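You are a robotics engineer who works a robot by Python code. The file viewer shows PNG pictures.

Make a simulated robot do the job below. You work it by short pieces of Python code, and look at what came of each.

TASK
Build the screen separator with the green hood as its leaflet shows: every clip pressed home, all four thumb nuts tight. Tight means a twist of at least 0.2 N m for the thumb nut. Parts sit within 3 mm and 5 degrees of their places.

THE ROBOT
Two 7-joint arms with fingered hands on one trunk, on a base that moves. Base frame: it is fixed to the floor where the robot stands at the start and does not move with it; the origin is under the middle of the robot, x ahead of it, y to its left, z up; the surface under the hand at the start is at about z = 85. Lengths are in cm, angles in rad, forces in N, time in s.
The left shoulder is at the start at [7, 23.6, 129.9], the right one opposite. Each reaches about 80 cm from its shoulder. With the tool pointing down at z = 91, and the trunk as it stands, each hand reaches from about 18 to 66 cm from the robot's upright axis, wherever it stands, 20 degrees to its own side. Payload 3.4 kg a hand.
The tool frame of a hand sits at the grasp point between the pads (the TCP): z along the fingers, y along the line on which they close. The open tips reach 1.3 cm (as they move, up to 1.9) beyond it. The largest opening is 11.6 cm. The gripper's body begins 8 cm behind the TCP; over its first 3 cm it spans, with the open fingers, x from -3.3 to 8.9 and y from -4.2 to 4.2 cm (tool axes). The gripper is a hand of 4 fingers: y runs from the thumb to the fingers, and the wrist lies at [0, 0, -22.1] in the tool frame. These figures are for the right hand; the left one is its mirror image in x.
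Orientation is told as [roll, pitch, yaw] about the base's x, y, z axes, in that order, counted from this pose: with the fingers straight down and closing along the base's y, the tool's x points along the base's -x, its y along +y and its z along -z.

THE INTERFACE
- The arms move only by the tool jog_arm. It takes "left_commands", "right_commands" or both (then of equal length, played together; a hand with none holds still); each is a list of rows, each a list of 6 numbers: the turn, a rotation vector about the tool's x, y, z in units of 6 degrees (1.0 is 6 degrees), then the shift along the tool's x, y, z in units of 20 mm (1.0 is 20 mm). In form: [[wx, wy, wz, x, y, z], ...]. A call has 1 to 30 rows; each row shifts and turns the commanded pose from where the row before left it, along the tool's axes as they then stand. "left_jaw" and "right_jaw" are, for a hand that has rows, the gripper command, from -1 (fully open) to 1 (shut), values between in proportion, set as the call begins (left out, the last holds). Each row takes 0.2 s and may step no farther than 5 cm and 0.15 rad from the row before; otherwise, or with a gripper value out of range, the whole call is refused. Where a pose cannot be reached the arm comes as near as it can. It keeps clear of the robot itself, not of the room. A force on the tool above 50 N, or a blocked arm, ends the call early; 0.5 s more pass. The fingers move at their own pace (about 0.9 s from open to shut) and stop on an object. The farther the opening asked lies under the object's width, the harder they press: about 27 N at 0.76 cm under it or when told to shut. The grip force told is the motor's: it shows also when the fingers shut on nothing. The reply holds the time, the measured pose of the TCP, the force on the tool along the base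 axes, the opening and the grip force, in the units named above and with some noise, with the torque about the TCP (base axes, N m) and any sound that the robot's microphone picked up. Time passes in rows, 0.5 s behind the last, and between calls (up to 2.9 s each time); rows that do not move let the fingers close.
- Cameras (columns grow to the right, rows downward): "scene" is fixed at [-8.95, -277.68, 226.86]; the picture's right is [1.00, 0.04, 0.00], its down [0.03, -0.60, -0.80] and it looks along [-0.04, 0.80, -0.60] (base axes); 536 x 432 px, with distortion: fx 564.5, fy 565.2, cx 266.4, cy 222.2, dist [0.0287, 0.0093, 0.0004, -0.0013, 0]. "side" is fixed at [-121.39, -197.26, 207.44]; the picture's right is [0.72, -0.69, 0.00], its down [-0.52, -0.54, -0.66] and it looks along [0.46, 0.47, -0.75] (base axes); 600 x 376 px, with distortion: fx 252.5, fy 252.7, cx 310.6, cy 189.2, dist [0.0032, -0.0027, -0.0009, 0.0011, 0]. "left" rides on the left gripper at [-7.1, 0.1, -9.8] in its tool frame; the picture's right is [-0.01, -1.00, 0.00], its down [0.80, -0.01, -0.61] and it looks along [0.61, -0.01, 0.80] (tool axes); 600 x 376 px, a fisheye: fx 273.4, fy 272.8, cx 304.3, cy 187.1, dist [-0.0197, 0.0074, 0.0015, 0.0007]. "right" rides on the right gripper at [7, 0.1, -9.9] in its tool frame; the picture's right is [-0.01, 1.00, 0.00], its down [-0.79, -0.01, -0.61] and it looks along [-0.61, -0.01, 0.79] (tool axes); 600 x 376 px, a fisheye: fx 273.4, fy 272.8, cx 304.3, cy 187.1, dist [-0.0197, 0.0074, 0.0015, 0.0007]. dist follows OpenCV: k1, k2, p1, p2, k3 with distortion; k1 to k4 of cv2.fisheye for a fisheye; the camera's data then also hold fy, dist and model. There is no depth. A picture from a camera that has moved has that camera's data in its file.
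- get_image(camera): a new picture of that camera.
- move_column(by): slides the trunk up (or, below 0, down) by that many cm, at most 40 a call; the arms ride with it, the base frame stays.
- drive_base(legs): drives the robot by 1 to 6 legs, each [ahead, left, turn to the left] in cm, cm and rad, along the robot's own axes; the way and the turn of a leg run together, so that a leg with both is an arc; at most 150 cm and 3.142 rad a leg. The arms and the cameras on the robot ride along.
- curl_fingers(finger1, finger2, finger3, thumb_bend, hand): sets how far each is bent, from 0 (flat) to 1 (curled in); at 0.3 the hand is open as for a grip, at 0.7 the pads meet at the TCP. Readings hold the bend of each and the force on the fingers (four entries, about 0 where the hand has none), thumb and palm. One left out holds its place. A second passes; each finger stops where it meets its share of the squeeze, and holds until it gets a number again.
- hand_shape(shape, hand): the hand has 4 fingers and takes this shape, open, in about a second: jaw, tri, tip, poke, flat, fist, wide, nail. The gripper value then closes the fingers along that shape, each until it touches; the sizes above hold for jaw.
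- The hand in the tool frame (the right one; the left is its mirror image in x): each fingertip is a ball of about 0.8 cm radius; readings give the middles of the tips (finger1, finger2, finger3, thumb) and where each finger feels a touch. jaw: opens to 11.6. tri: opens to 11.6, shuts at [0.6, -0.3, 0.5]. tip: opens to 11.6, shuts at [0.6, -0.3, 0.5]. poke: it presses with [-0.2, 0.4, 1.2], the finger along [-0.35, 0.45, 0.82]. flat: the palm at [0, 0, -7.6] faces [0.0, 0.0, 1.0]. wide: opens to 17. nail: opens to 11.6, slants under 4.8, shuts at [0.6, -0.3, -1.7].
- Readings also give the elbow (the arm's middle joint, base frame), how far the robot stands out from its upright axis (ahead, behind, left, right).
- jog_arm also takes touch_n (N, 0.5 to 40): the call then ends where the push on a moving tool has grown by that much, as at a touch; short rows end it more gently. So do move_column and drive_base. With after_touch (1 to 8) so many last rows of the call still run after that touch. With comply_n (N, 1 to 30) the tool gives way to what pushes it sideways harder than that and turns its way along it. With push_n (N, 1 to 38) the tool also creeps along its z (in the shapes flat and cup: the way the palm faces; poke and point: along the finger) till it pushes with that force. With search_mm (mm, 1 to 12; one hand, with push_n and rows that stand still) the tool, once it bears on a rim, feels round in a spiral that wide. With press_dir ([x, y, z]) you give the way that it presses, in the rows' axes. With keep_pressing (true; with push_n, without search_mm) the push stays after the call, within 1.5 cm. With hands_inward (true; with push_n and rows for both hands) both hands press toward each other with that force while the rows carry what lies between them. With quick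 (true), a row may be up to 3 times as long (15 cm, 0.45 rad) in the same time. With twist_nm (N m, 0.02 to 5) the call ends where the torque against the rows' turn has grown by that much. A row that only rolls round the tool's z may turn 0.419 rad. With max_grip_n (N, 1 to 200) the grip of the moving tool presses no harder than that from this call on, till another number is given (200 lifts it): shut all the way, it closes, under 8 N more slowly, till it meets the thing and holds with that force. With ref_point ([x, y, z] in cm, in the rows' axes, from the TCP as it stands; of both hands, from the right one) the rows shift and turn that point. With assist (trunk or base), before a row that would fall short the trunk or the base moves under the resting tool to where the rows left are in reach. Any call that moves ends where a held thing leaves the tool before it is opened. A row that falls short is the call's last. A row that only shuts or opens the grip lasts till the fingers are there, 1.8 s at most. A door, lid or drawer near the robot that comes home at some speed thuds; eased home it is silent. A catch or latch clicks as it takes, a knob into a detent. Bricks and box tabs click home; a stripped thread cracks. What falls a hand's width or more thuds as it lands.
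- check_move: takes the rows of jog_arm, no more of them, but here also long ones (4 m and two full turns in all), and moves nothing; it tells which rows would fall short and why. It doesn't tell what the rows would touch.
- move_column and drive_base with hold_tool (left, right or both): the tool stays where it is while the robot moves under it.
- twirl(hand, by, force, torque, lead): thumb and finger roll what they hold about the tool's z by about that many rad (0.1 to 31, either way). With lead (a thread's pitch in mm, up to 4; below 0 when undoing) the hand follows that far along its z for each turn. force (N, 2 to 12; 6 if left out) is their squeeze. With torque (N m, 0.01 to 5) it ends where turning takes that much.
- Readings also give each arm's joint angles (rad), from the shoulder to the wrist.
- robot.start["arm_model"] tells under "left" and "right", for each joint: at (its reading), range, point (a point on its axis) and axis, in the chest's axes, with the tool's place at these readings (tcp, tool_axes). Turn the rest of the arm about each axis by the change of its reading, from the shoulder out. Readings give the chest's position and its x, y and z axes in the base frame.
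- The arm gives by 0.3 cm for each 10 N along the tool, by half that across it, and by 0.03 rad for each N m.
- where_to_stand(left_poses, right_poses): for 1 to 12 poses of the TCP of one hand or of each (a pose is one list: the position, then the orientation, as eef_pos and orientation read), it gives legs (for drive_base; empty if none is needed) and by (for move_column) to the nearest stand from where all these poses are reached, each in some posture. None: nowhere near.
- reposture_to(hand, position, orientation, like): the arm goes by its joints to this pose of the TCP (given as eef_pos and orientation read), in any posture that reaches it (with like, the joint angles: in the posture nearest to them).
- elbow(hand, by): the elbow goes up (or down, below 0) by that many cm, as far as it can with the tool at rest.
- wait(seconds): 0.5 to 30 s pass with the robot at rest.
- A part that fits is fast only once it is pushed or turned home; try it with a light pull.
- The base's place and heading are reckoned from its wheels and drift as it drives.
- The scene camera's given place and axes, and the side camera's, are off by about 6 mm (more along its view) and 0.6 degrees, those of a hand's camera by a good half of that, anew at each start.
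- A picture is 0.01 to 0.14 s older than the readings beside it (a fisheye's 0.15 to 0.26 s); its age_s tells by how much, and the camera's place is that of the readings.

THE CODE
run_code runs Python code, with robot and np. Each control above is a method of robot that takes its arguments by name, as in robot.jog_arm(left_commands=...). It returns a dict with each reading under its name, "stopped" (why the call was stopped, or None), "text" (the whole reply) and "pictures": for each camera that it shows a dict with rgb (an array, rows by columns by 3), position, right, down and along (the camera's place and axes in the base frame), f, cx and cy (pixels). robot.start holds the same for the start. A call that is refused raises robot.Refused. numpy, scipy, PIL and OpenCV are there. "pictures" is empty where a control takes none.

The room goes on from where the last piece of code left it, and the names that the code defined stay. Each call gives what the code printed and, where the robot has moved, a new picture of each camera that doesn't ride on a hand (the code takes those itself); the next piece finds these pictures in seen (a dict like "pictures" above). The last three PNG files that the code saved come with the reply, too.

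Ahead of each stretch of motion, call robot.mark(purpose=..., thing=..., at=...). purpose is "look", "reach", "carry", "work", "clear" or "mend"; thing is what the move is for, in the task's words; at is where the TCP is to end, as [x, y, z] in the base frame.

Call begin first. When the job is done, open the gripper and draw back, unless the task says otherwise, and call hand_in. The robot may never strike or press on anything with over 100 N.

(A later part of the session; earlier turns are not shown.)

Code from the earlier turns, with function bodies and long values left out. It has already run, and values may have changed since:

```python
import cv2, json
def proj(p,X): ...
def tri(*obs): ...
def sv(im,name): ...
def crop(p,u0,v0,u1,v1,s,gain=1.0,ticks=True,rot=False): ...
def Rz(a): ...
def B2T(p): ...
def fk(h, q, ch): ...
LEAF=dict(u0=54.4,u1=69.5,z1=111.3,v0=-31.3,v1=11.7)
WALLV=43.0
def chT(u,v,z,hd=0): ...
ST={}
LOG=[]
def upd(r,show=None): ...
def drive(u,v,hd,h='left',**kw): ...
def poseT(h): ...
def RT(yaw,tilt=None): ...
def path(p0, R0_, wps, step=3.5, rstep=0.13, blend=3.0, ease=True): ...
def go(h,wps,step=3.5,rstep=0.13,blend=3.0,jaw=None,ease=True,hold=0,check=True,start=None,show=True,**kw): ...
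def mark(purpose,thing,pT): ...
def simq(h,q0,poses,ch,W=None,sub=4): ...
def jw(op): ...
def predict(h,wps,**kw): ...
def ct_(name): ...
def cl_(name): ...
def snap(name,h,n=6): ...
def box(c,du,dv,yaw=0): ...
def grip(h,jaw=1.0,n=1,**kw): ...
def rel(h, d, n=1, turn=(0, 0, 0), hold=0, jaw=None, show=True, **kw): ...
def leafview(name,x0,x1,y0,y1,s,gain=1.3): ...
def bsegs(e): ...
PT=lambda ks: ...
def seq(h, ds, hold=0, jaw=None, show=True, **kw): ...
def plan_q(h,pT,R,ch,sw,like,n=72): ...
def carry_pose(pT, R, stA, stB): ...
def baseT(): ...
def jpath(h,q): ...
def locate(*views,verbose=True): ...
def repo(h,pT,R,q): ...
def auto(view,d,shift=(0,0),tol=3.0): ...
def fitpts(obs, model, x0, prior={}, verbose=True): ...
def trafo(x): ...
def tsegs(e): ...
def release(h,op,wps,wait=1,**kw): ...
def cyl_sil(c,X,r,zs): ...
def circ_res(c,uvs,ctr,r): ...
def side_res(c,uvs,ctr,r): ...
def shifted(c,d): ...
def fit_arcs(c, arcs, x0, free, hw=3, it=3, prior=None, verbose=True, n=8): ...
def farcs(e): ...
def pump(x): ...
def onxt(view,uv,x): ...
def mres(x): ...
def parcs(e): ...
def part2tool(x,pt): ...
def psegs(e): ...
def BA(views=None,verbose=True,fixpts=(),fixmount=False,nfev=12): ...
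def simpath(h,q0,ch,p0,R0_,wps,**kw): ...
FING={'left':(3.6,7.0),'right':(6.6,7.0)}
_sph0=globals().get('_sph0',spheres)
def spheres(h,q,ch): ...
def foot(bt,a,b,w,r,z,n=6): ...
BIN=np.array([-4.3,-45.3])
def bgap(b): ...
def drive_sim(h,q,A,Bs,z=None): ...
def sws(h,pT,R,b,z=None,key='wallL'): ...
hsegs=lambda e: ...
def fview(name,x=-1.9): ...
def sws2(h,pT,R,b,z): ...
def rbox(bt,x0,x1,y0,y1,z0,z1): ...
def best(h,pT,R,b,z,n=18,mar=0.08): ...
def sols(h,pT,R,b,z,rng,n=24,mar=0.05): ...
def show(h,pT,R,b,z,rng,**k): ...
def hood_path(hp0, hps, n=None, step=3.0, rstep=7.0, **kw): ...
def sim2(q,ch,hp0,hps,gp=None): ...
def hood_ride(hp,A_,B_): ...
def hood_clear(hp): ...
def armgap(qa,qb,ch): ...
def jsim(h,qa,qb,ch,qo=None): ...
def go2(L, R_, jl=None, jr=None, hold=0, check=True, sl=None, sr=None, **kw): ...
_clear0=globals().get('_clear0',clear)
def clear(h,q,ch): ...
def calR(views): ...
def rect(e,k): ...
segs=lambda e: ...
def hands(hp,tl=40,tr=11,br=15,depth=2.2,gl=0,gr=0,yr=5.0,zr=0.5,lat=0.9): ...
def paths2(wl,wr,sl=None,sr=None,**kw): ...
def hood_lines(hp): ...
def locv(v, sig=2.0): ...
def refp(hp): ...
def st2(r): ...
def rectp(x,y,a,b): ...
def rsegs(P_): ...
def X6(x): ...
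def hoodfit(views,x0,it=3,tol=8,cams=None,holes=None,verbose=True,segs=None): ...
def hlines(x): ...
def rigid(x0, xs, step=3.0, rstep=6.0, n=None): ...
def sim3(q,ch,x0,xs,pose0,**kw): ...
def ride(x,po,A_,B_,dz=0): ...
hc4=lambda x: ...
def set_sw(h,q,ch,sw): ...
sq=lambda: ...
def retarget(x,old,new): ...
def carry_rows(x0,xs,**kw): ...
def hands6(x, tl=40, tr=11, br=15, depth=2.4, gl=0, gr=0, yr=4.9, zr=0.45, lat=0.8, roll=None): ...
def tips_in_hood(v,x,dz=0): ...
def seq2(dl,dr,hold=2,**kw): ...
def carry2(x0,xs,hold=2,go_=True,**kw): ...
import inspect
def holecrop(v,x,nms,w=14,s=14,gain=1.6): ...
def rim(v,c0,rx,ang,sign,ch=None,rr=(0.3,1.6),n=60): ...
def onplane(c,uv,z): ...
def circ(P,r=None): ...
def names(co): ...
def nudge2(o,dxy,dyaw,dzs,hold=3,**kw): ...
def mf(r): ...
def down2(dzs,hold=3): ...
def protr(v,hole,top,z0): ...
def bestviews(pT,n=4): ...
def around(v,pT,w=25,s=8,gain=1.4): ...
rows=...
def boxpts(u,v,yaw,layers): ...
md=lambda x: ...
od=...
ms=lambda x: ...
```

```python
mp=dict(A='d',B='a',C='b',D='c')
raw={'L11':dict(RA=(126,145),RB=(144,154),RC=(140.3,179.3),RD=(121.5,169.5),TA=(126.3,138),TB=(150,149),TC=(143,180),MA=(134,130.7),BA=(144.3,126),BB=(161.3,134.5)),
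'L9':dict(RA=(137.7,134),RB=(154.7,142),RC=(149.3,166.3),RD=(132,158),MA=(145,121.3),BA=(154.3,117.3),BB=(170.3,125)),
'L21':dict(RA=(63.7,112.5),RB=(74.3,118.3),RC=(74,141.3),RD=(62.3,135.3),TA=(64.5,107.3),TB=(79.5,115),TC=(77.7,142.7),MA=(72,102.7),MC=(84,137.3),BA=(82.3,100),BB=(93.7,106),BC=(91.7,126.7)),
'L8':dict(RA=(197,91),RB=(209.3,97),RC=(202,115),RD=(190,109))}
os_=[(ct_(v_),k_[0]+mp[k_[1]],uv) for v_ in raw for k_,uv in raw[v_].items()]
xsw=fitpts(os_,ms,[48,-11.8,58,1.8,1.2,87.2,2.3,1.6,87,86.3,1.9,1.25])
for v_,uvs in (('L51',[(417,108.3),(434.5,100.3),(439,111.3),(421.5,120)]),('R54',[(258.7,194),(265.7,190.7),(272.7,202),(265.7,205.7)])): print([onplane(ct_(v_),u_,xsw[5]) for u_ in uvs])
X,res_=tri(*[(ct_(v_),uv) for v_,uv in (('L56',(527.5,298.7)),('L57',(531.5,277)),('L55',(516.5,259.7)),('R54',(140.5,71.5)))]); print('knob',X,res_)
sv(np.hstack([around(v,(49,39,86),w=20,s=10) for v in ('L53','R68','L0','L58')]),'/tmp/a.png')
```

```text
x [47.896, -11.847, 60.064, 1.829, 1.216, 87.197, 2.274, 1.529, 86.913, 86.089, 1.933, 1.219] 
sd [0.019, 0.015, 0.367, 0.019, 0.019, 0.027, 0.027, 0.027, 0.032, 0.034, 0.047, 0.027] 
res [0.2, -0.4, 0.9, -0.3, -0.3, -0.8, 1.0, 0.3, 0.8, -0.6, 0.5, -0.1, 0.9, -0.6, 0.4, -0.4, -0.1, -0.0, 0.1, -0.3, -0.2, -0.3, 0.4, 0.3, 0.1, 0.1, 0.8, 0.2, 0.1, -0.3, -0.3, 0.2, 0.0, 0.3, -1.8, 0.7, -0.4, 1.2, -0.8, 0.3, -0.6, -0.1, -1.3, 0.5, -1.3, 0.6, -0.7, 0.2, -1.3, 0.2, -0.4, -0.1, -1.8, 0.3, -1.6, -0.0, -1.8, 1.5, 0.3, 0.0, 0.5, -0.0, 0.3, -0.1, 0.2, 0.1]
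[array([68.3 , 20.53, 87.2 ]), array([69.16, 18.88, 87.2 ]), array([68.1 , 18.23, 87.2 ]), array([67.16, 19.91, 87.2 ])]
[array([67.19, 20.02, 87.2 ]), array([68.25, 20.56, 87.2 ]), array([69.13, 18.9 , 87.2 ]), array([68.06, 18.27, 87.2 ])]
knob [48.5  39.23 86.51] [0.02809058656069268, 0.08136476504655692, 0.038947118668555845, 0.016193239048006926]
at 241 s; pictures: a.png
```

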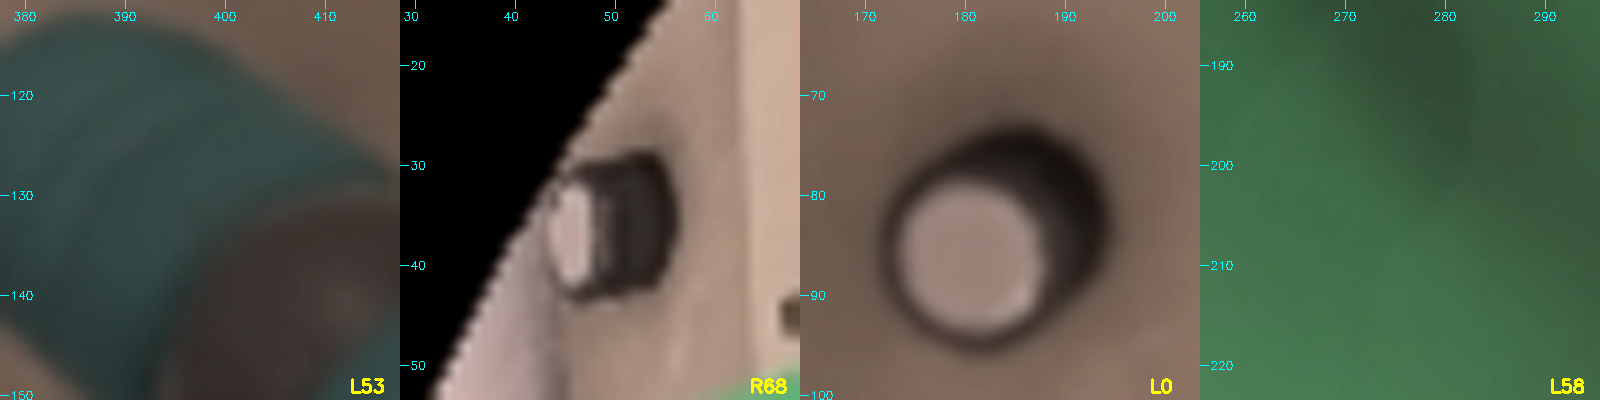

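```python
print(tri((ct_('L0'),(180.5,89.3)),(ct_('R54'),(140.5,71.5)),(ct_('L55'),(516.5,259.7))), proj(ct_('R68'),np.array([48.5,39.23,86.6])))
kn=lambda e:[('arc',e[0],e[1],0,360),('sil',e[2],0.3,e[0]-.4,1),('sil',e[2],0.3,e[0]-.4,-1)]
for v_ in ('L55','L57','L0','R54'):
    fit_arcs(ct_(v_),kn,[48.5,39.23,85.1,0,0,0,1.5,0.85,1.1],[0,1,6,7,8],prior={6:(1.5,.1)})
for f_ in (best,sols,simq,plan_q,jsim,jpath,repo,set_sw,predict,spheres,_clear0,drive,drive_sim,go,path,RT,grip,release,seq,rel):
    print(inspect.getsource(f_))
```

```text
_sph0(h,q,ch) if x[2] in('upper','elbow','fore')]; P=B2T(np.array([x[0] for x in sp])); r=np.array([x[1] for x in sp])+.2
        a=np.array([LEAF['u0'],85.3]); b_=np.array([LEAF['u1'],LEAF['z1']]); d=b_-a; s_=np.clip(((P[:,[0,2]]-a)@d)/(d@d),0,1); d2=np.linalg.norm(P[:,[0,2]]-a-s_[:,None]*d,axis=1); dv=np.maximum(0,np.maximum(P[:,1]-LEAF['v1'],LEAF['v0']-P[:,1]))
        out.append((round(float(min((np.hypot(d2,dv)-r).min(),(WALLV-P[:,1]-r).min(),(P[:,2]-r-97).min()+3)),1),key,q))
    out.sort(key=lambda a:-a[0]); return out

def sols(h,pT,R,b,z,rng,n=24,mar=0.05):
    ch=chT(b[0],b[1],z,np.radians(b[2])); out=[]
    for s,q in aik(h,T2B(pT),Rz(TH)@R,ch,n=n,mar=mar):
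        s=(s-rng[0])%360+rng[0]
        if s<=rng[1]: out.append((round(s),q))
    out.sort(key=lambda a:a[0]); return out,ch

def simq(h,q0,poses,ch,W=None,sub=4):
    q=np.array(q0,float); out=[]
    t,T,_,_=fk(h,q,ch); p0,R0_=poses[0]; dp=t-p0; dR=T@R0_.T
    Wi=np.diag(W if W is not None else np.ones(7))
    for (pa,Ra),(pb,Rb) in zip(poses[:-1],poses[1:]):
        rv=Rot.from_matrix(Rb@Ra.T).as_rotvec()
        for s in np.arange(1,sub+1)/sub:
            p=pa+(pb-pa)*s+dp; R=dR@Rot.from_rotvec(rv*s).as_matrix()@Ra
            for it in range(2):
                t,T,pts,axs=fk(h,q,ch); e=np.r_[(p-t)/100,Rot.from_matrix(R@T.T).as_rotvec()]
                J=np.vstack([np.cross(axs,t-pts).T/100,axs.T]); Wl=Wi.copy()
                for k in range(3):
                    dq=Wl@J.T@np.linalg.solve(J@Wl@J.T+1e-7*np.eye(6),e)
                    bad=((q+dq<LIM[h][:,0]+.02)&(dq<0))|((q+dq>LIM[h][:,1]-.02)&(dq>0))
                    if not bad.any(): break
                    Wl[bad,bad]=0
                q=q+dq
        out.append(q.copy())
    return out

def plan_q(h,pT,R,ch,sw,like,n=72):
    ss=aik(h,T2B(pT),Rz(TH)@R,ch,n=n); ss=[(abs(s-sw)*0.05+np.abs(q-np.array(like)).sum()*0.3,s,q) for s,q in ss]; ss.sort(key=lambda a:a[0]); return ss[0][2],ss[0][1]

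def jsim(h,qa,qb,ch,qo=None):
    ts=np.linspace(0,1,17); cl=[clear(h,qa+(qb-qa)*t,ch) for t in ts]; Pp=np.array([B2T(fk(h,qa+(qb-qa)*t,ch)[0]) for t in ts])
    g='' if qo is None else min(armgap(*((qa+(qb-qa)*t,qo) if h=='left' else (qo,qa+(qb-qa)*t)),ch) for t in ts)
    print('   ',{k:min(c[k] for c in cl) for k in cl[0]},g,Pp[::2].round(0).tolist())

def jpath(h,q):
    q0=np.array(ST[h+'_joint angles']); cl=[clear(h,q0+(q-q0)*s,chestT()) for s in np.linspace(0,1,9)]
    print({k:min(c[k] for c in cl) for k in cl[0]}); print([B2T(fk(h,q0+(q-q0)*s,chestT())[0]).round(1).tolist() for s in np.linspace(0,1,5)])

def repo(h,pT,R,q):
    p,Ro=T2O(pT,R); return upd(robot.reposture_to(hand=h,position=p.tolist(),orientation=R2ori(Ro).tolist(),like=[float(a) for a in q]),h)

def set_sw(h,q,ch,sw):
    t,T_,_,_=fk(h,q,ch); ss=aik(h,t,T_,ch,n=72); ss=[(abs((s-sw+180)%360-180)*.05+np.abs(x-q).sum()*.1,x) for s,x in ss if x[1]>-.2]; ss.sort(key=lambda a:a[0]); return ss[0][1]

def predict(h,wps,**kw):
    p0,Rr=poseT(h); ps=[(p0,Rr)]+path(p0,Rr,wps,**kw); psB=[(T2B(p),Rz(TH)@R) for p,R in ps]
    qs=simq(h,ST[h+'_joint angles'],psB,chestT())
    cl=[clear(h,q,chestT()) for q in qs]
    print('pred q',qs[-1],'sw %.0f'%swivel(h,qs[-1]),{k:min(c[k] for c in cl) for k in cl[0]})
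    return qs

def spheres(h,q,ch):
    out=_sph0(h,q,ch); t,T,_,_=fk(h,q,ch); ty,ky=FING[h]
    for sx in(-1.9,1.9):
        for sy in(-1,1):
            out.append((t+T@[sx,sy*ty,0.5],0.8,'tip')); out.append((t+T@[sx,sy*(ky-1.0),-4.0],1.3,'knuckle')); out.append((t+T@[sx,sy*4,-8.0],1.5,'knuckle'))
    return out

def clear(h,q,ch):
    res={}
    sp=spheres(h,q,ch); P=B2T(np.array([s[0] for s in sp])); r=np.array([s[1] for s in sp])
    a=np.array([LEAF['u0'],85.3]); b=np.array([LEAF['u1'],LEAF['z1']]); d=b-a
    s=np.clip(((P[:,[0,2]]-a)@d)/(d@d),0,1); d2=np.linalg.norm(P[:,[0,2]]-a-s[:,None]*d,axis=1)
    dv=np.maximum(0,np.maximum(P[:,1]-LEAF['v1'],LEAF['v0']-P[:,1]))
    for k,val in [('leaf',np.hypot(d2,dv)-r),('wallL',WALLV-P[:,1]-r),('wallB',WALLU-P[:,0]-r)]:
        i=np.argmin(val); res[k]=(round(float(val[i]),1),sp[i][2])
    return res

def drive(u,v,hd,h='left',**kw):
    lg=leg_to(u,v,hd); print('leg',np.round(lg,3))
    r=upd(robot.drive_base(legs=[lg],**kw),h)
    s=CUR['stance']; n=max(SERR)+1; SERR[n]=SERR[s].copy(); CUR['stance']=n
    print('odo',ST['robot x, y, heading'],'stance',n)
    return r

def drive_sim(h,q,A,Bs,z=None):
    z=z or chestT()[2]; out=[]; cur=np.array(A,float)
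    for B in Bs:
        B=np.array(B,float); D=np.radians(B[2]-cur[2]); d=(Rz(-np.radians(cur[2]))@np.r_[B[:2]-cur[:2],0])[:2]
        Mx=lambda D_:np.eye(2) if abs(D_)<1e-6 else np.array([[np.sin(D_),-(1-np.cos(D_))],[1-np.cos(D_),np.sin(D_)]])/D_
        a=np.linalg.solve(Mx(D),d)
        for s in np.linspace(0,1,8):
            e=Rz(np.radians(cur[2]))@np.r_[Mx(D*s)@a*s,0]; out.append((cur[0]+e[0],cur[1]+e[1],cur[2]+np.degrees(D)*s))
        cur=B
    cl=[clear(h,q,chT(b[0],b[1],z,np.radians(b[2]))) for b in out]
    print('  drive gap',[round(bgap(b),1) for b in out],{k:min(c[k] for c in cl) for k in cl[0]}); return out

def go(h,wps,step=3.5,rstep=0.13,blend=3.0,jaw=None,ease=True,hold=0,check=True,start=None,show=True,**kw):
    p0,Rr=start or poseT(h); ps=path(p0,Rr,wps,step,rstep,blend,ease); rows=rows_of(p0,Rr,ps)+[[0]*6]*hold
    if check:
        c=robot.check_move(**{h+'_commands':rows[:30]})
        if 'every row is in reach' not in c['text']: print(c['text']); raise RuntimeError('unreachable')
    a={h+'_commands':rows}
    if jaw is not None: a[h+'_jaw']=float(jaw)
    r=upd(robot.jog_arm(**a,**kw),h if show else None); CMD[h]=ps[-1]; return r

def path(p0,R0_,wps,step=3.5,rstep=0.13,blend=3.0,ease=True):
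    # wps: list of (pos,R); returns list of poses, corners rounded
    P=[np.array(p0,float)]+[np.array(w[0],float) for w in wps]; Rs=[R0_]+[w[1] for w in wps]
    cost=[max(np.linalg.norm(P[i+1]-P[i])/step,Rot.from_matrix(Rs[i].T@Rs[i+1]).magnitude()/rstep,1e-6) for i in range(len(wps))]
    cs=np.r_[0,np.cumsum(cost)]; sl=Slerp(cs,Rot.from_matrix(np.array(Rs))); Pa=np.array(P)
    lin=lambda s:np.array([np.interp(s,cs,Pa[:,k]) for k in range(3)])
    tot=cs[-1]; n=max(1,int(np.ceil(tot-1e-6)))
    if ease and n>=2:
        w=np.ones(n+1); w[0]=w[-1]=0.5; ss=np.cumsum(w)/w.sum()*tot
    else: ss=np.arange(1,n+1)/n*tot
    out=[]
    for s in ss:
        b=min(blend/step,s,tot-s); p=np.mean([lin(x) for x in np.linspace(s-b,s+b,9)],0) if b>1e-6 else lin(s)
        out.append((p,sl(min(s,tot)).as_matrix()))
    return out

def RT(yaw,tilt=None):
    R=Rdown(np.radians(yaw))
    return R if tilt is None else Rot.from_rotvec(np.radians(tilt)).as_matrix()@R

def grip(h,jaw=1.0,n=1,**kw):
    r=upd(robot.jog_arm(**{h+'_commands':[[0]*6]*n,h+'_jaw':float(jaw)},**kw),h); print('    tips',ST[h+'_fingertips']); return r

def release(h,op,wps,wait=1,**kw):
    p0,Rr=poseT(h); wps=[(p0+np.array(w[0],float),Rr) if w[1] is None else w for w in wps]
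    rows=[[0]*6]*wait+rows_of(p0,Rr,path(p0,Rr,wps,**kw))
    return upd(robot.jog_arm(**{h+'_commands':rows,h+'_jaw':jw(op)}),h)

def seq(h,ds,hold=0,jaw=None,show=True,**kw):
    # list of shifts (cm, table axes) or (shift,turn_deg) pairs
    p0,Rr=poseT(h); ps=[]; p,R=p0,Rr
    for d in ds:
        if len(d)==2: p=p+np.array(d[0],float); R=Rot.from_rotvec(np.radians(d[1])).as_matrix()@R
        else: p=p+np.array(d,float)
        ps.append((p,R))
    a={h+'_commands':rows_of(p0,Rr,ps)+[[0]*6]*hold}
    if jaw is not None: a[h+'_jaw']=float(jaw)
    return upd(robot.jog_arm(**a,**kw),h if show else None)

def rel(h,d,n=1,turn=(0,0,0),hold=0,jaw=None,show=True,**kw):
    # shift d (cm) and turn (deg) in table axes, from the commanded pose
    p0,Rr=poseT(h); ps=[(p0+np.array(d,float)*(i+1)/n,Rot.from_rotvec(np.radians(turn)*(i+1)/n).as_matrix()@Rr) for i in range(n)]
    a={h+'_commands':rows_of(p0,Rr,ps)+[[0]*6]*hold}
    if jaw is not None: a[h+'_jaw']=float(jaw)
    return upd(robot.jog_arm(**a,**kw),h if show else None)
at 241 s; pictures: none, as the robot has not moved
```

```python
print(tri((ct_('L0'),(180.5,89.3)),(ct_('R54'),(140.5,71.5)),(ct_('L55'),(516.5,259.7))), proj(ct_('R68'),np.array([48.5,39.23,86.6])))
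for v_ in ('L55','L57','L0','R54'):
    fit_arcs(ct_(v_),kn,[48.5,39.23,85.1,0,0,0,1.5,0.85,1.1],[0,1,6,7,8],prior={6:(1.5,.1)})
print(FING,LEAF,WALLV,BIN)
```

```text
(array([48.33, 39.28, 86.38]), [0.19705259014814414, 0.06506093093466013, 0.15445078222992834]) [45.73 37.47]
fit [48.516, 39.144, 85.1, 0.0, 0.0, 0.0, 1.5, 0.919, 1.267] res [-0.0, -0.05, -0.04] sd [0.12, 0.17, 0.12]
fit [48.447, 39.267, 85.1, 0.0, 0.0, 0.0, 1.5, 0.929, 1.28] res [-0.0, -0.1, -0.05] sd [0.16, 0.28, 0.13]
fit [48.576, 39.152, 85.1, 0.0, 0.0, 0.0, 1.5, 0.933, 0.837] res [-0.0, -0.05, 0.02] sd [0.07, 0.54, 0.54]
fit [48.605, 39.214, 85.1, 0.0, 0.0, 0.0, 1.5, 0.896, 0.643] res [0.0, 0.11, -0.03] sd [0.09, 0.67, 0.71]
{'left': (3.8, 6.8), 'right': (6.6, 7.1)} {'u0': 53.8, 'u1': 69.2, 'z1': 111.5, 'v0': -30.3, 'v1': 11.8} 43.0 [ -4.3 -45.3]
at 241 s; pictures: none, as the robot has not moved
```

```python
FING['left']=(2.6,5.6); FING['right']=(2.6,5.6)
def tcp_for(pt,yaw,px,R=None,tipz=0.45):
    R=RT(yaw) if R is None else R
    return np.array(pt,float)-R@np.array([px,0,tipz]),R
def opts(h,pR,b,z,rng,n=24):
    o,ch=sols(h,pR[0],pR[1],b,z,rng,n=n,mar=0.15); out=[]
    for s,q in o:
        if q[1]<-0.2: continue
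        c=clear(h,q,ch); e=B2T(fk(h,q,ch)[2][3]); arm=[x for x in _sph0(h,q,ch) if x[2] in('upper','elbow','fore')]; Pa=B2T(np.array([x[0] for x in arm])); ra=np.array([x[1] for x in arm])
        out.append((s,q,(WALLV-Pa[:,1]-ra)[:12].min(),c['leaf'][0],(Pa[:,2]-ra).min()))
    return out
def brief(h,pR,b,z,rng,minw=3):
    o=[x for x in opts(h,pR,b,z,rng) if x[2]>minw and x[4]>97 and x[3]>1.5]
    if not o: return 'none'
    ss=sorted({x[0] for x in o}); return 'sw%s q4 %.2f'%(ss,o[0][1][3])
LP=dict(knob=tcp_for((48.5,39.2,85.95),-90,1.9),shaft=tcp_for((35.86,-10.49,93.5),-90,1.9),red=tcp_for((68.17,19.41,86.7),28,1.9),redh=tcp_for((31.1,-8.85,93),-90,1.9),
        spC=tcp_for((41.2,37.7,85.95),-90,1.9),BL=tcp_for((39.7,10.4,93),-90,1.9),FL=tcp_for((30.9,10.35,93),-90,1.9),heat=tcp_for((49.7,24,86),-90,0),gold=tcp_for((32.4,31.4,86),-90,0),mid=tcp_for((35.3,2.7,94),-90,0))
for b in ((0,-6,0),(5,-6,0),(9,-6,0),(3,-4,-15),(-2,-4,-25)):
    for z in (128,136):
        print(b,z,'gap %.1f'%bgap(b))
        for k_,pR in LP.items(): print('    ',k_,brief('left',pR,b,z,(0,230)))
```

```text
(0, -6, 0) 128 gap 4.1
     knob sw[150, 165, 180, 195, 210, 225] q4 1.25
     shaft sw[45, 60, 75, 90, 105, 120, 135] q4 1.64
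     red none
     redh sw[45, 60, 75, 90, 105, 120] q4 1.85
     spC sw[150] q4 1.64
     BL sw[60, 120] q4 1.98
     FL none
     heat sw[135, 150, 165, 180, 195] q4 1.41
     gold none
     mid sw[60, 75, 90, 105, 120] q4 2.08
(0, -6, 0) 136 gap 4.1
     knob sw[135, 150, 165, 180, 195, 210, 225] q4 0.96
     shaft sw[60, 75, 90, 105, 120, 135, 150, 165] q4 1.49
     red none
     redh sw[60, 75, 90, 105, 120, 135, 150, 165] q4 1.69
     spC sw[135, 150, 165, 180, 195, 210] q4 1.41
     BL sw[60, 75, 120, 135, 150] q4 1.82
     FL sw[135, 150] q4 2.13
     heat sw[60, 105, 120, 135, 150, 165, 180, 195] q4 1.16
     gold sw[135, 150, 165, 180] q4 1.82
     mid sw[60, 75, 90, 105, 120, 135, 150] q4 1.93
(5, -6, 0) 128 gap 4.1
     knob sw[150, 165, 195, 210] q4 1.50
     shaft sw[45, 60, 75, 90, 105, 120] q4 1.80
     red none
     redh sw[60, 75, 90, 105, 120] q4 1.98
     spC none
     BL sw[60] q4 2.17
     FL none
     heat sw[135, 150] q4 1.66
     gold sw[135] q4 2.19
     mid sw[60, 75, 90, 105, 120] q4 2.25
(5, -6, 0) 136 gap 4.1
     knob sw[135, 150, 165, 180, 195, 210, 225] q4 1.26
     shaft sw[60, 75, 90, 105, 120, 135, 150, 165] q4 1.65
     red none
     redh sw[60, 75, 90, 105, 120, 135, 150] q4 1.82
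     spC sw[135, 150, 165, 180, 195] q4 1.61
     BL sw[60, 135, 150] q4 2.01
     FL sw[150, 165, 180, 195] q4 2.28
     heat sw[135, 150, 165, 180, 195] q4 1.43
     gold sw[135, 150, 165, 180] q4 1.96
     mid sw[60, 75, 90, 105, 120, 135, 150] q4 2.09
(9, -6, 0) 128 gap 4.1
     knob sw[150] q4 1.67
     shaft sw[60, 75, 90, 105, 120] q4 1.91
     red sw[45, 60, 75, 90, 105, 120, 135, 150, 165, 180, 195, 210, 225] q4 0.48
     redh sw[60, 75, 90, 105, 120] q4 2.06
     spC none
     BL none
     FL none
     heat none
     gold sw[135, 150] q4 2.29
     mid none
(9, -6, 0) 136 gap 4.1
     knob sw[135, 150, 165, 180, 195, 210] q4 1.44
     shaft sw[75, 90, 105, 120, 135, 150] q4 1.76
     red none
     redh sw[75, 90, 105, 120, 135, 150] q4 1.90
     spC sw[135, 150, 165, 180] q4 1.74
     BL sw[135, 150] q4 2.14
     FL none
     heat sw[135, 150, 165, 180, 195] q4 1.61
     gold sw[120, 135, 150, 165] q4 2.05
     mid sw[75, 90, 105, 120, 135, 150] q4 2.20
(3, -4, -15) 128 gap 6.6
     knob sw[0, 150, 210, 225] q4 1.66
     shaft sw[45, 60, 75, 90, 105, 120] q4 1.93
     red sw[45, 60, 75, 90, 105, 120, 135, 150, 165, 180, 195, 210, 225] q4 0.45
     redh sw[30, 45, 60, 75, 90, 105, 120] q4 2.08
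     spC sw[0, 135] q4 1.95
     BL none
     FL none
     heat sw[135] q4 1.82
     gold sw[0, 135, 150] q4 2.28
     mid none
(3, -4, -15) 136 gap 6.6
     knob sw[135, 150, 165, 180, 195, 210, 225] q4 1.43
     shaft sw[60, 75, 90, 105, 120, 135, 150] q4 1.77
     red none
     redh sw[60, 75, 90, 105, 120, 135, 150] q4 1.92
     spC sw[135, 150, 165, 180, 195] q4 1.72
     BL sw[135, 150] q4 2.14
     FL none
     heat sw[135, 150, 165, 180, 195] q4 1.60
     gold sw[120, 135, 150, 165] q4 2.04
     mid sw[75, 90, 105, 120, 135, 150] q4 2.21
(-2, -4, -25) 128 gap 3.2
     knob sw[0, 15, 135, 150, 195, 210, 225] q4 1.53
     shaft sw[60, 75, 90, 105, 120] q4 1.97
     red none
     redh sw[60, 75, 90, 105, 120] q4 2.13
     spC sw[0, 135, 225] q4 1.84
     BL sw[45, 60] q4 2.29
     FL none
     heat sw[15, 30, 135, 150, 210] q4 1.74
     gold sw[0, 120, 135] q4 2.19
     mid none
(-2, -4, -25) 136 gap 3.2
     knob sw[135, 150, 165, 180, 195, 210, 225] q4 1.29
     shaft sw[60, 75, 90, 105, 120, 135, 150] q4 1.82
     red none
     redh sw[60, 75, 90, 105, 120, 135, 150] q4 1.97
     spC sw[120, 135, 150, 165, 180, 195, 210, 225] q4 1.61
     BL sw[75, 135, 150] q4 2.12
     FL none
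     heat sw[120, 135, 150, 165, 180, 195, 210] q4 1.51
     gold sw[120, 135, 150, 165] q4 1.96
     mid sw[75, 90, 105, 120, 135, 150] q4 2.21
at 241 s; pictures: none, as the robot has not moved
```

```python
W=(3,-6,0)
RP=dict(disp=tcp_for((45.12,-26.67,87.0),-71.1,0),win=tcp_for((40.08,-10.48,93),-90,0),blue=tcp_for((47.9,-11.85,86.7),-30,1.9),blueh=tcp_for((31.1,-12.06,93),-90,1.9),
   spA=tcp_for((49.65,-7.04,85.95),-90,1.9),nutA=tcp_for((48.66,-1.22,85.95),-90,-1.9),FR=tcp_for((30.95,-5,93),-90,-1.9),BR=tcp_for((39.77,-4.95,93),-90,-1.9),FL=tcp_for((30.9,10.35,93),-90,1.9))
for k_,pR in RP.items():
    print(k_); 
    for s,q,w_,l_,zz in opts('right',pR,W,136,(40,150),n=12): print('    ',s,q.round(2).tolist(),l_)
for k_ in ('knob','shaft','redh'):
    print(k_)
    for s,q,w_,l_,zz in opts('left',LP[k_],W,136,(130,185)): print('    ',s,q.round(2).tolist(),round(w_,1),l_,round(zz,1))
```

```text
disp
     60 [1.46, 0.63, -2.3, 1.6, 1.41, -0.78, 0.75] 4.9
     60 [1.46, 0.63, -2.3, 1.6, -1.73, 0.78, -2.4] 4.9
     90 [0.98, 0.78, -1.64, 1.6, 1.1, -1.12, 0.61] 4.9
     90 [0.98, 0.78, -1.64, 1.6, -2.04, 1.12, -2.53] 4.9
     120 [0.47, 0.67, -0.95, 1.6, 0.78, -1.41, 0.39] 5.0
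     120 [0.47, 0.67, -0.95, 1.6, -2.36, 1.41, -2.75] 5.0
     150 [0.18, 0.37, -0.45, 1.6, 0.41, -1.61, 0.1] 5.0
win
     60 [1.63, 0.21, -2.3, 1.76, 1.49, -0.86, 1.55] 12.6
     60 [1.63, 0.21, -2.3, 1.76, -1.66, 0.86, -1.59] 12.6
     90 [1.24, 0.42, -1.86, 1.76, 1.18, -1.23, 1.45] 12.6
     90 [1.24, 0.42, -1.86, 1.76, -1.96, 1.23, -1.69] 12.6
     120 [0.78, 0.44, -1.35, 1.76, 0.85, -1.55, 1.25] 12.6
     120 [0.78, 0.44, -1.35, 1.76, -2.29, 1.55, -1.9] 12.6
     150 [0.38, 0.25, -0.9, 1.76, 0.46, -1.79, 0.94] 12.6
     150 [0.38, 0.25, -0.9, 1.76, -2.68, 1.79, -2.2] 12.6
blue
     60 [1.4, 0.15, -2.27, 1.2, 1.68, -0.83, 0.03] 0.9
     90 [1.11, 0.29, -1.78, 1.2, 1.25, -1.11, -0.01] 0.9
     120 [0.79, 0.27, -1.27, 1.2, 0.86, -1.35, -0.15] 0.9
     150 [0.52, 0.11, -0.79, 1.2, 0.44, -1.52, -0.38] 0.9
     150 [0.52, 0.11, -0.79, 1.2, -2.7, 1.52, 2.76] 0.9
blueh
     60 [1.68, 0.28, -2.41, 2.11, 1.18, -0.84, 1.94] 20.4
     60 [1.68, 0.28, -2.41, 2.11, -1.96, 0.84, -1.2] 20.4
     90 [1.26, 0.57, -2.01, 2.11, 1.0, -1.22, 1.71] 20.4
     90 [1.26, 0.57, -2.01, 2.11, -2.14, 1.22, -1.43] 20.4
     120 [0.69, 0.65, -1.45, 2.11, 0.76, -1.56, 1.43] 20.4
     120 [0.69, 0.65, -1.45, 2.11, -2.39, 1.56, -1.71] 20.4
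     150 [0.17, 0.47, -0.95, 2.11, 0.42, -1.8, 1.07] 20.4
spA
     60 [1.35, 0.01, -2.28, 1.06, 1.74, -0.85, 1.06] 0.7
     60 [1.35, 0.01, -2.28, 1.06, -1.4, 0.85, -2.08] 0.7
     90 [1.11, 0.14, -1.81, 1.06, 1.29, -1.1, 1.04] 0.7
     90 [1.11, 0.14, -1.81, 1.06, -1.85, 1.1, -2.1] 0.7
     120 [0.83, 0.14, -1.33, 1.06, 0.87, -1.31, 0.92] 0.7
     120 [0.83, 0.14, -1.33, 1.06, -2.27, 1.31, -2.22] 0.7
     150 [0.58, 0.01, -0.86, 1.06, 0.44, -1.47, 0.72] 0.8
     150 [0.58, 0.01, -0.86, 1.06, -2.7, 1.47, -2.42] 0.8
nutA
FR
     60 [1.64, -0.09, -2.3, 1.84, 1.43, -0.85, 1.95] 20.5
     60 [1.64, -0.09, -2.3, 1.84, -1.71, 0.85, -1.19] 20.5
     90 [1.28, 0.15, -1.99, 1.84, 1.14, -1.23, 1.82] 20.5
     90 [1.28, 0.15, -1.99, 1.84, -2.0, 1.23, -1.32] 20.5
     120 [0.85, 0.25, -1.61, 1.84, 0.84, -1.56, 1.61] 20.5
     120 [0.85, 0.25, -1.61, 1.84, -2.3, 1.56, -1.54] 20.5
     150 [0.41, 0.18, -1.22, 1.84, 0.46, -1.8, 1.29] 20.5
     150 [0.41, 0.18, -1.22, 1.84, -2.69, 1.8, -1.85] 20.5
BR
     60 [1.59, -0.03, -2.26, 1.56, 1.61, -0.88, 1.57] 12.8
     60 [1.59, -0.03, -2.26, 1.56, -1.53, 0.88, -1.57] 12.8
     90 [1.26, 0.16, -1.88, 1.56, 1.24, -1.23, 1.51] 12.8
     90 [1.26, 0.16, -1.88, 1.56, -1.9, 1.23, -1.63] 12.8
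     120 [0.87, 0.19, -1.45, 1.56, 0.88, -1.53, 1.34] 12.8
     120 [0.87, 0.19, -1.45, 1.56, -2.26, 1.53, -1.8] 12.8
     150 [0.5, 0.07, -1.05, 1.56, 0.47, -1.75, 1.07] 12.8
     150 [0.5, 0.07, -1.05, 1.56, -2.67, 1.75, -2.07] 12.8
FL
     120 [0.89, -0.18, -1.65, 1.38, 0.9, -1.51, 1.61] 20.5
     120 [0.89, -0.18, -1.65, 1.38, -2.24, 1.51, -1.53] 20.5
knob
     135 [0.3, 0.62, -0.19, 1.15, 0.65, -1.42, -0.09] 3.5 17.3 105.0
     150 [0.29, 0.47, 0.03, 1.15, 0.44, -1.49, -0.21] 6.5 17.3 104.9
     165 [0.31, 0.32, 0.24, 1.15, 0.22, -1.54, -0.34] 9.1 17.2 104.9
     180 [0.36, 0.18, 0.44, 1.15, 0.0, -1.55, -0.47] 11.6 17.2 104.9
shaft
     135 [0.69, 0.08, -1.34, 1.59, 0.69, -1.67, 1.36] 19.4 16.4 108.7
     135 [0.69, 0.08, -1.34, 1.59, -2.45, 1.67, -1.79] 19.4 16.4 108.7
     150 [0.5, 0.02, -1.16, 1.59, 0.47, -1.77, 1.21] 19.4 16.4 106.1
     150 [0.5, 0.02, -1.16, 1.59, -2.67, 1.77, -1.94] 19.4 16.5 106.1
     165 [0.33, -0.08, -0.99, 1.59, 0.24, -1.83, 1.04] 19.4 16.5 104.4
     180 [0.17, -0.2, -0.84, 1.59, 0.0, -1.85, 0.85] 19.4 16.5 103.9
redh
     135 [0.64, 0.17, -1.42, 1.77, 0.67, -1.68, 1.47] 17.1 20.3 107.9
     135 [0.64, 0.17, -1.42, 1.77, -2.48, 1.68, -1.67] 17.1 20.3 107.9
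     150 [0.44, 0.12, -1.24, 1.77, 0.46, -1.79, 1.31] 18.3 20.4 105.0
     150 [0.44, 0.12, -1.24, 1.77, -2.68, 1.79, -1.83] 18.3 20.4 105.0
     165 [0.24, 0.03, -1.07, 1.77, 0.24, -1.85, 1.12] 19.4 20.4 103.2
at 241 s; pictures: none, as the robot has not moved
```

```python
mark('clear','green hood',[36.2,11.4,103.5])
r=seq2([[0,.2,.45],[0,.45,.35],[0,.4,.7],[0,.1,1.6],[0,0,1.8],[0,0,.9]],[[.3,-.3,.2],[.15,-.7,.15],[0,-.6,.6],[0,-.1,1.6],[0,0,2.0],[0,0,1.0]],hold=0)
r=upd(robot.move_column(by=7.5)); st2(r)
snap('L78','left'); snap('R78','right')
sv(crop(ct_('L78'),0,0,600,376,2,1.3),'/tmp/a.png'); sv(crop(ct_('R78'),0,0,600,376,2,1.3),'/tmp/b.png')
W=(5,-6,0)
for h in ('left','right'): drive_sim(h,np.array(ST[h+'_joint angles']),baseT(),[W])
```

```text
left t 242.6 T [36.26 10.96 91.04] rpyT [  40.39   -0.34 -178.49] F [0.77 1.2  1.  ] M [-0.05  0.    0.05] open 5.75 gf 0.0 ff [0.1, 0.0, 0.0, 0.0, 0.0, 0.0]
    q [ 0.61  0.25 -0.54  1.23  1.17 -1.49 -1.32] sw 149 elbT [  5.5   30.52 107.76] {'leaf': (15.6, 'tip'), 'wallL': (5.9, 'elbow'), 'wallB': (49.6, 'hand'), 'stud': (1.1, 'knuckle')} chestT [-12.97  -2.14 128.62] hd 10.0
right t 242.6 T [ 36.29 -11.18  90.41] rpyT [ -12.38    6.82 -178.6 ] F [-0.13 -0.62  0.2 ] M [0.02 0.03 0.  ] open 11.72 gf 0.1 ff [0.0, 0.0, 0.0, 0.1, 0.1, 0.0]
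    q [ 1.38  0.89 -1.85  1.8  -1.81  0.94 -0.46] sw 81 elbT [ 19.75 -40.39 124.11] {'leaf': (15.0, 'cam'), 'wallL': (49.1, 'knuckle'), 'wallB': (43.6, 'cam'), 'stud': (1.9, 'knuckle')} chestT [-12.97  -2.14 128.62] hd 10.0
    STOPPED: stopped in row 5 (right hand): the held thing left the tool; the commanded pose is now the measured one
     ["left joints allow a turn about the tool's z of: [1.745, -4.538]", "right joints allow a turn about the tool's z of: [3.491, -2.443]", 'stops so far: 1', 'stopped in row 5 (right hand): the held thing left the tool; the commanded pose is now the measured one']
   left [[-1.88, 3.53, 0.52], [1.97, 3.55, 0.55], [1.95, -3.82, 0.42], [-1.9, -3.85, 0.3]]
   right [[1.88, 3.97, 0.57], [-1.87, 3.91, 0.44], [-1.86, -9.23, -1.12], [1.85, -9.23, -1.09]]
(0.1, 0.2)
left t 244.2 T [36.29 10.97 98.73] rpyT [  40.39   -0.34 -178.49] F [0.44 0.55 0.8 ] M [-0.03  0.01  0.  ] open 5.97 gf 0.1 ff [0.1, 0.0, 0.0, 0.0, 0.0, 0.0]
    q [ 0.61  0.25 -0.54  1.23  1.17 -1.49 -1.31] sw 149 elbT [  5.8   30.81 115.33] {'leaf': (18.8, 'tip'), 'wallL': (5.7, 'elbow'), 'wallB': (49.6, 'hand'), 'stud': (2.1, 'tip')} chestT [-12.96  -2.01 135.91] hd 10.0
right t 244.2 T [ 36.36 -11.04  97.98] rpyT [ -12.38    6.82 -178.6 ] F [-0.63  0.23 -0.4 ] M [ 0.02 -0.02 -0.02] open 11.72 gf 0.1 ff [0.0, 0.1, 0.1, 0.0, 0.1, 0.1]
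    q [ 1.39  0.89 -1.86  1.8  -1.81  0.93 -0.46] sw 81 elbT [ 19.65 -40.18 131.88] {'leaf': (18.7, 'tip'), 'wallL': (49.0, 'knuckle'), 'wallB': (43.7, 'cam'), 'stud': (3.7, 'tip')} chestT [-12.96  -2.01 135.91] hd 10.0
     ['stops so far: 1']
   left [[-1.87, 3.88, 0.53], [1.94, 3.8, 0.46], [1.95, -3.82, 0.42], [-1.9, -3.85, 0.3]]
   right [[1.88, 3.97, 0.57], [-1.87, 3.91, 0.44], [-1.85, -9.29, -1.18], [1.85, -9.23, -1.09]]
  drive gap [np.float64(8.5), np.float64(7.7), np.float64(7.0), np.float64(6.4), np.float64(5.7), np.float64(5.2), np.float64(4.6), np.float64(4.1)] {'leaf': (1.7, 'tip'), 'wallL': (6.3, 'elbow'), 'wallB': (28.2, 'wrist'), 'stud': (0.4, 'tip')}
  drive gap [np.float64(8.5), np.float64(7.7), np.float64(7.0), np.float64(6.4), np.float64(5.7), np.float64(5.2), np.float64(4.6), np.float64(4.1)] {'leaf': (5.6, 'tip'), 'wallL': (49.5, 'knuckle'), 'wallB': (28.5, 'cam'), 'stud': (4.3, 'tip')}
at 244 s; pictures: scene, side, a.png, b.png
```

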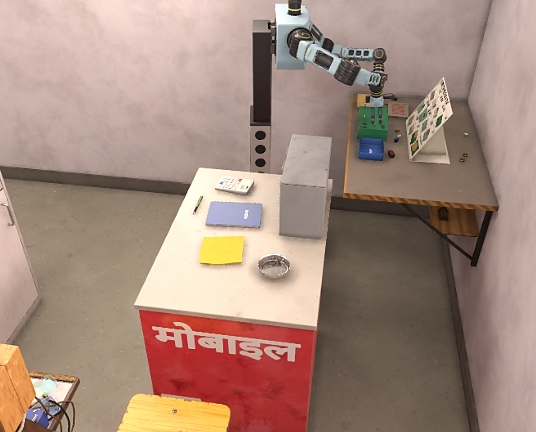

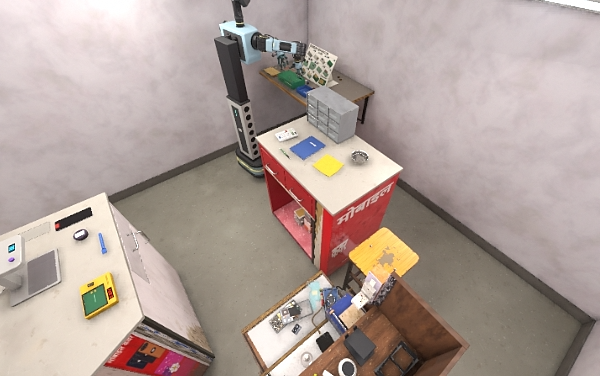

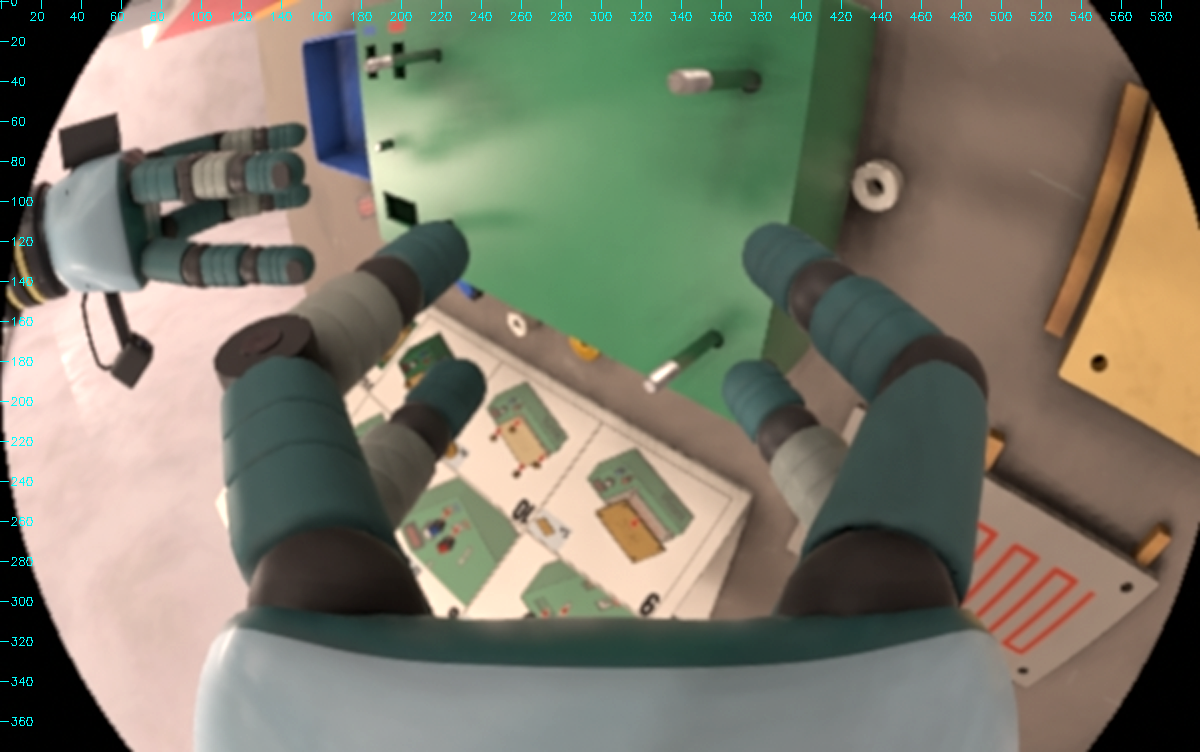

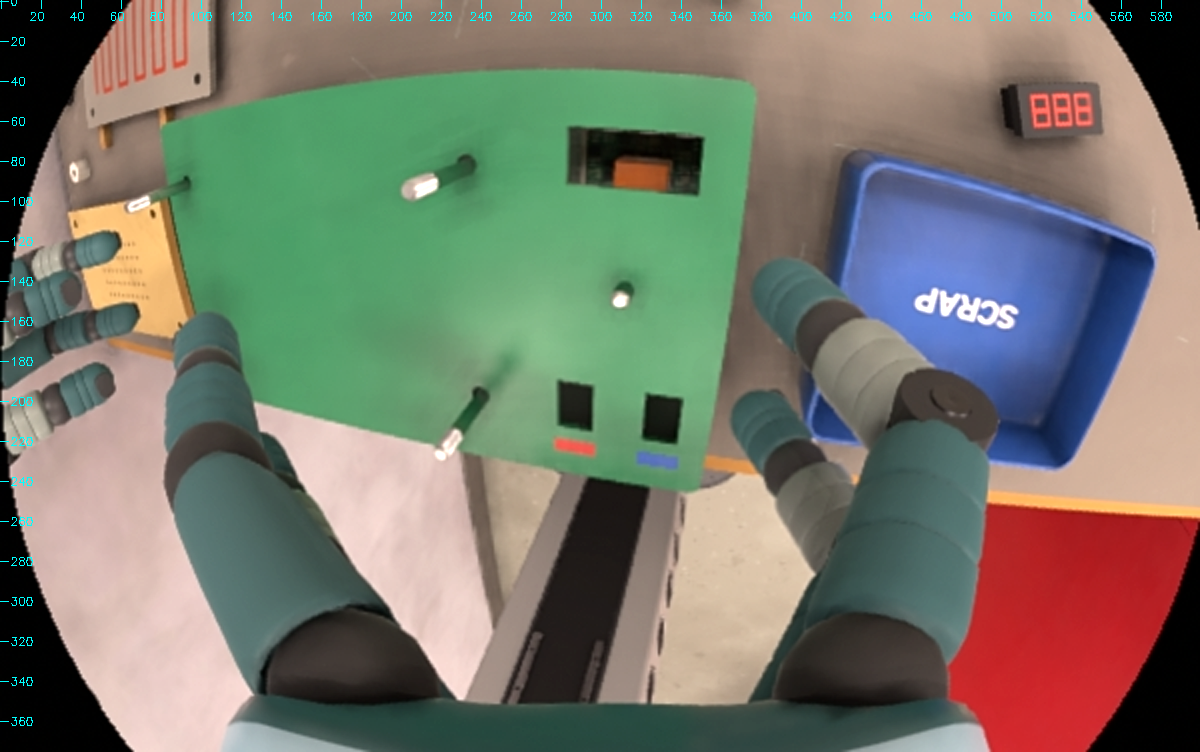

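```python
def pre_drive(p,R,B,A=None):
    A=A or baseT(); dR=Rz(np.radians(A[2]-B[2])); p=np.array(p,float)
    return np.array([A[0],A[1],0])+dR@(p-[B[0],B[1],0]),dR@R
FING['left']=(3.8,6.8); FING['right']=(4,6.8)
pl,Rl=poseT('left'); pr,Rr_=poseT('right')
wl=[(pl+[0,.5,3.5],Rl),pre_drive((47,22,103),RT(-100),W)]
wr=[(pr+[0,-1.5,1.5],Rr_),pre_drive((45.1,-26.7,99),RT(-251.1),W)]
print(wl[-1][0],wr[-1][0])
ql=predict('left',wl); qr=predict('right',wr)
for h,q_ in (('left',ql[-1]),('right',qr[-1])): drive_sim(h,q_,baseT(),[W])
chW=chT(W[0],W[1],136,0)
q2=simpath('left',ql[-1],chW,np.array([47,22,103.]),RT(-100),[((48.5,36,96),RT(-90)),LP['knob']])
q3=simpath('left',q2[-1],chW,*LP['knob'],[((48.5,36,96),RT(-90)),((42,18,101),RT(-90)),((36,-10,101),RT(-90)),LP['shaft']])
```

```text
[ 23.09  32.3  103.  ] [ 29.65 -15.99  99.  ]
pred q [ 0.25  0.64 -0.26  1.99  0.75 -1.98  0.32] sw 139 {'leaf': (19.3, 'tip'), 'wallL': (-2.9, 'elbow'), 'wallB': (49.6, 'hand'), 'stud': (3.4, 'tip')}
pred q [ 1.39  0.99 -1.85  2.01 -1.86  1.23  0.75] sw 83 {'leaf': (19.0, 'tip'), 'wallL': (48.8, 'knuckle'), 'wallB': (43.7, 'cam'), 'stud': (4.4, 'tip')}
  drive gap [np.float64(8.5), np.float64(7.7), np.float64(7.0), np.float64(6.4), np.float64(5.7), np.float64(5.2), np.float64(4.6), np.float64(4.1)] {'leaf': (13.5, 'knuckle'), 'wallL': (-2.4, 'elbow'), 'wallB': (36.4, 'knuckle'), 'stud': (11.4, 'tip')}
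  drive gap [np.float64(8.5), np.float64(7.7), np.float64(7.0), np.float64(6.4), np.float64(5.7), np.float64(5.2), np.float64(4.6), np.float64(4.1)] {'leaf': (10.3, 'tip'), 'wallL': (53.7, 'knuckle'), 'wallB': (38.2, 'knuckle'), 'stud': (7.4, 'tip')}
  q [ 0.16  0.67 -0.16  1.33  0.69 -1.43 -0.02] sw 131 {'leaf': (13.8, 'knuckle'), 'wallL': (0.3, 'elbow'), 'wallB': (35.2, 'knuckle'), 'stud': (12.2, 'tip')} maxq4 1.97 err 0.9
  q [ 0.51  0.04 -1.24  1.67  0.5  -1.78  1.31] sw 148 {'leaf': (14.9, 'tip'), 'wallL': (0.3, 'elbow'), 'wallB': (35.2, 'knuckle'), 'stud': (4.1, 'tip')} maxq4 2.20 err 0.9
at 244 s; pictures: none, as the robot has not moved
```

```python
wl=[(pl+[0,.3,3],Rl),(np.array([30,11.5,103.]),RT(-150,[22,0,0]))]
ql=predict('left',wl); drive_sim('left',ql[-1],baseT(),[W])
for sw_ in (160,175):
    qk,s_=plan_q('left',(48.5,35.5,96),RT(-90),chW,sw_,[.3,.3,.2,1.2,.2,-1.5,-.3]); print(s_,qk.round(2)); jsim('left',ql[-1],qk,chW,qr[-1])
    q2=simpath('left',qk,chW,np.array([48.5,35.5,96]),RT(-90),[LP['knob']])
    q3=simpath('left',q2[-1],chW,*LP['knob'],[((48.5,36,96),RT(-90)),((44,18,101),RT(-90)),((37,-10,101),RT(-90)),LP['shaft']])
    Q_=np.array(q3); print('   min q2 %.2f max|q6| %.2f'%(Q_[:,1].min(),np.abs(Q_[:,5]).max()))
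```

```text
pred q [ 1.05  0.18 -1.34  1.5   0.85 -1.98 -0.02] sw 116 {'leaf': (19.3, 'tip'), 'wallL': (4.6, 'elbow'), 'wallB': (49.6, 'hand'), 'stud': (3.3, 'tip')}
  drive gap [np.float64(8.5), np.float64(7.7), np.float64(7.0), np.float64(6.4), np.float64(5.7), np.float64(5.2), np.float64(4.6), np.float64(4.1)] {'leaf': (8.6, 'tip'), 'wallL': (8.4, 'elbow'), 'wallB': (35.7, 'knuckle'), 'stud': (5.5, 'tip')}
159.99999999999997 [ 0.2   0.38  0.22  1.58  0.33 -1.86 -0.21]
    {'leaf': (2.5, 'tip'), 'wallL': (3.0, 'hand'), 'wallB': (27.6, 'knuckle'), 'stud': (9.9, 'tip')} (10.9, 'wrist', 'wrist') [[49.0, -0.0, 103.0], [51.0, -0.0, 104.0], [52.0, 1.0, 104.0], [54.0, 4.0, 103.0], [55.0, 9.0, 102.0], [55.0, 14.0, 101.0], [54.0, 21.0, 99.0], [52.0, 28.0, 97.0], [49.0, 36.0, 96.0]]
  q [ 0.21  0.37  0.2   1.26  0.31 -1.55 -0.29] sw 159 {'leaf': (17.2, 'cam'), 'wallL': (1.2, 'hand'), 'wallB': (34.3, 'knuckle'), 'stud': (17.3, 'cam')} maxq4 1.54 err 0.1
  q [ 0.48  0.04 -1.19  1.65  0.47 -1.78  1.25] sw 150 {'leaf': (12.6, 'tip'), 'wallL': (1.4, 'hand'), 'wallB': (34.3, 'knuckle'), 'stud': (3.6, 'tip')} maxq4 2.10 err 0.1
   min q2 0.04 max|q6| 1.99
175.0 [ 0.26  0.2   0.38  1.58  0.08 -1.9  -0.39]
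    {'leaf': (1.7, 'tip'), 'wallL': (3.0, 'hand'), 'wallB': (25.3, 'knuckle'), 'stud': (9.9, 'tip')} (10.9, 'wrist', 'wrist') [[49.0, -0.0, 103.0], [51.0, -1.0, 105.0], [54.0, 0.0, 106.0], [56.0, 3.0, 106.0], [57.0, 7.0, 105.0], [58.0, 13.0, 104.0], [57.0, 20.0, 102.0], [54.0, 28.0, 99.0], [49.0, 36.0, 96.0]]
  q [ 0.26  0.21  0.39  1.26  0.09 -1.58 -0.43] sw 174 {'leaf': (17.2, 'cam'), 'wallL': (1.2, 'hand'), 'wallB': (34.3, 'knuckle'), 'stud': (16.1, 'elbow')} maxq4 1.54 err 0.1
  q [ 0.48  0.03 -1.19  1.65  0.46 -1.78  1.25] sw 150 {'leaf': (12.6, 'tip'), 'wallL': (1.4, 'hand'), 'wallB': (34.3, 'knuckle'), 'stud': (3.6, 'tip')} maxq4 2.10 err 0.1
   min q2 0.03 max|q6| 1.99
at 244 s; pictures: none, as the robot has not moved
```

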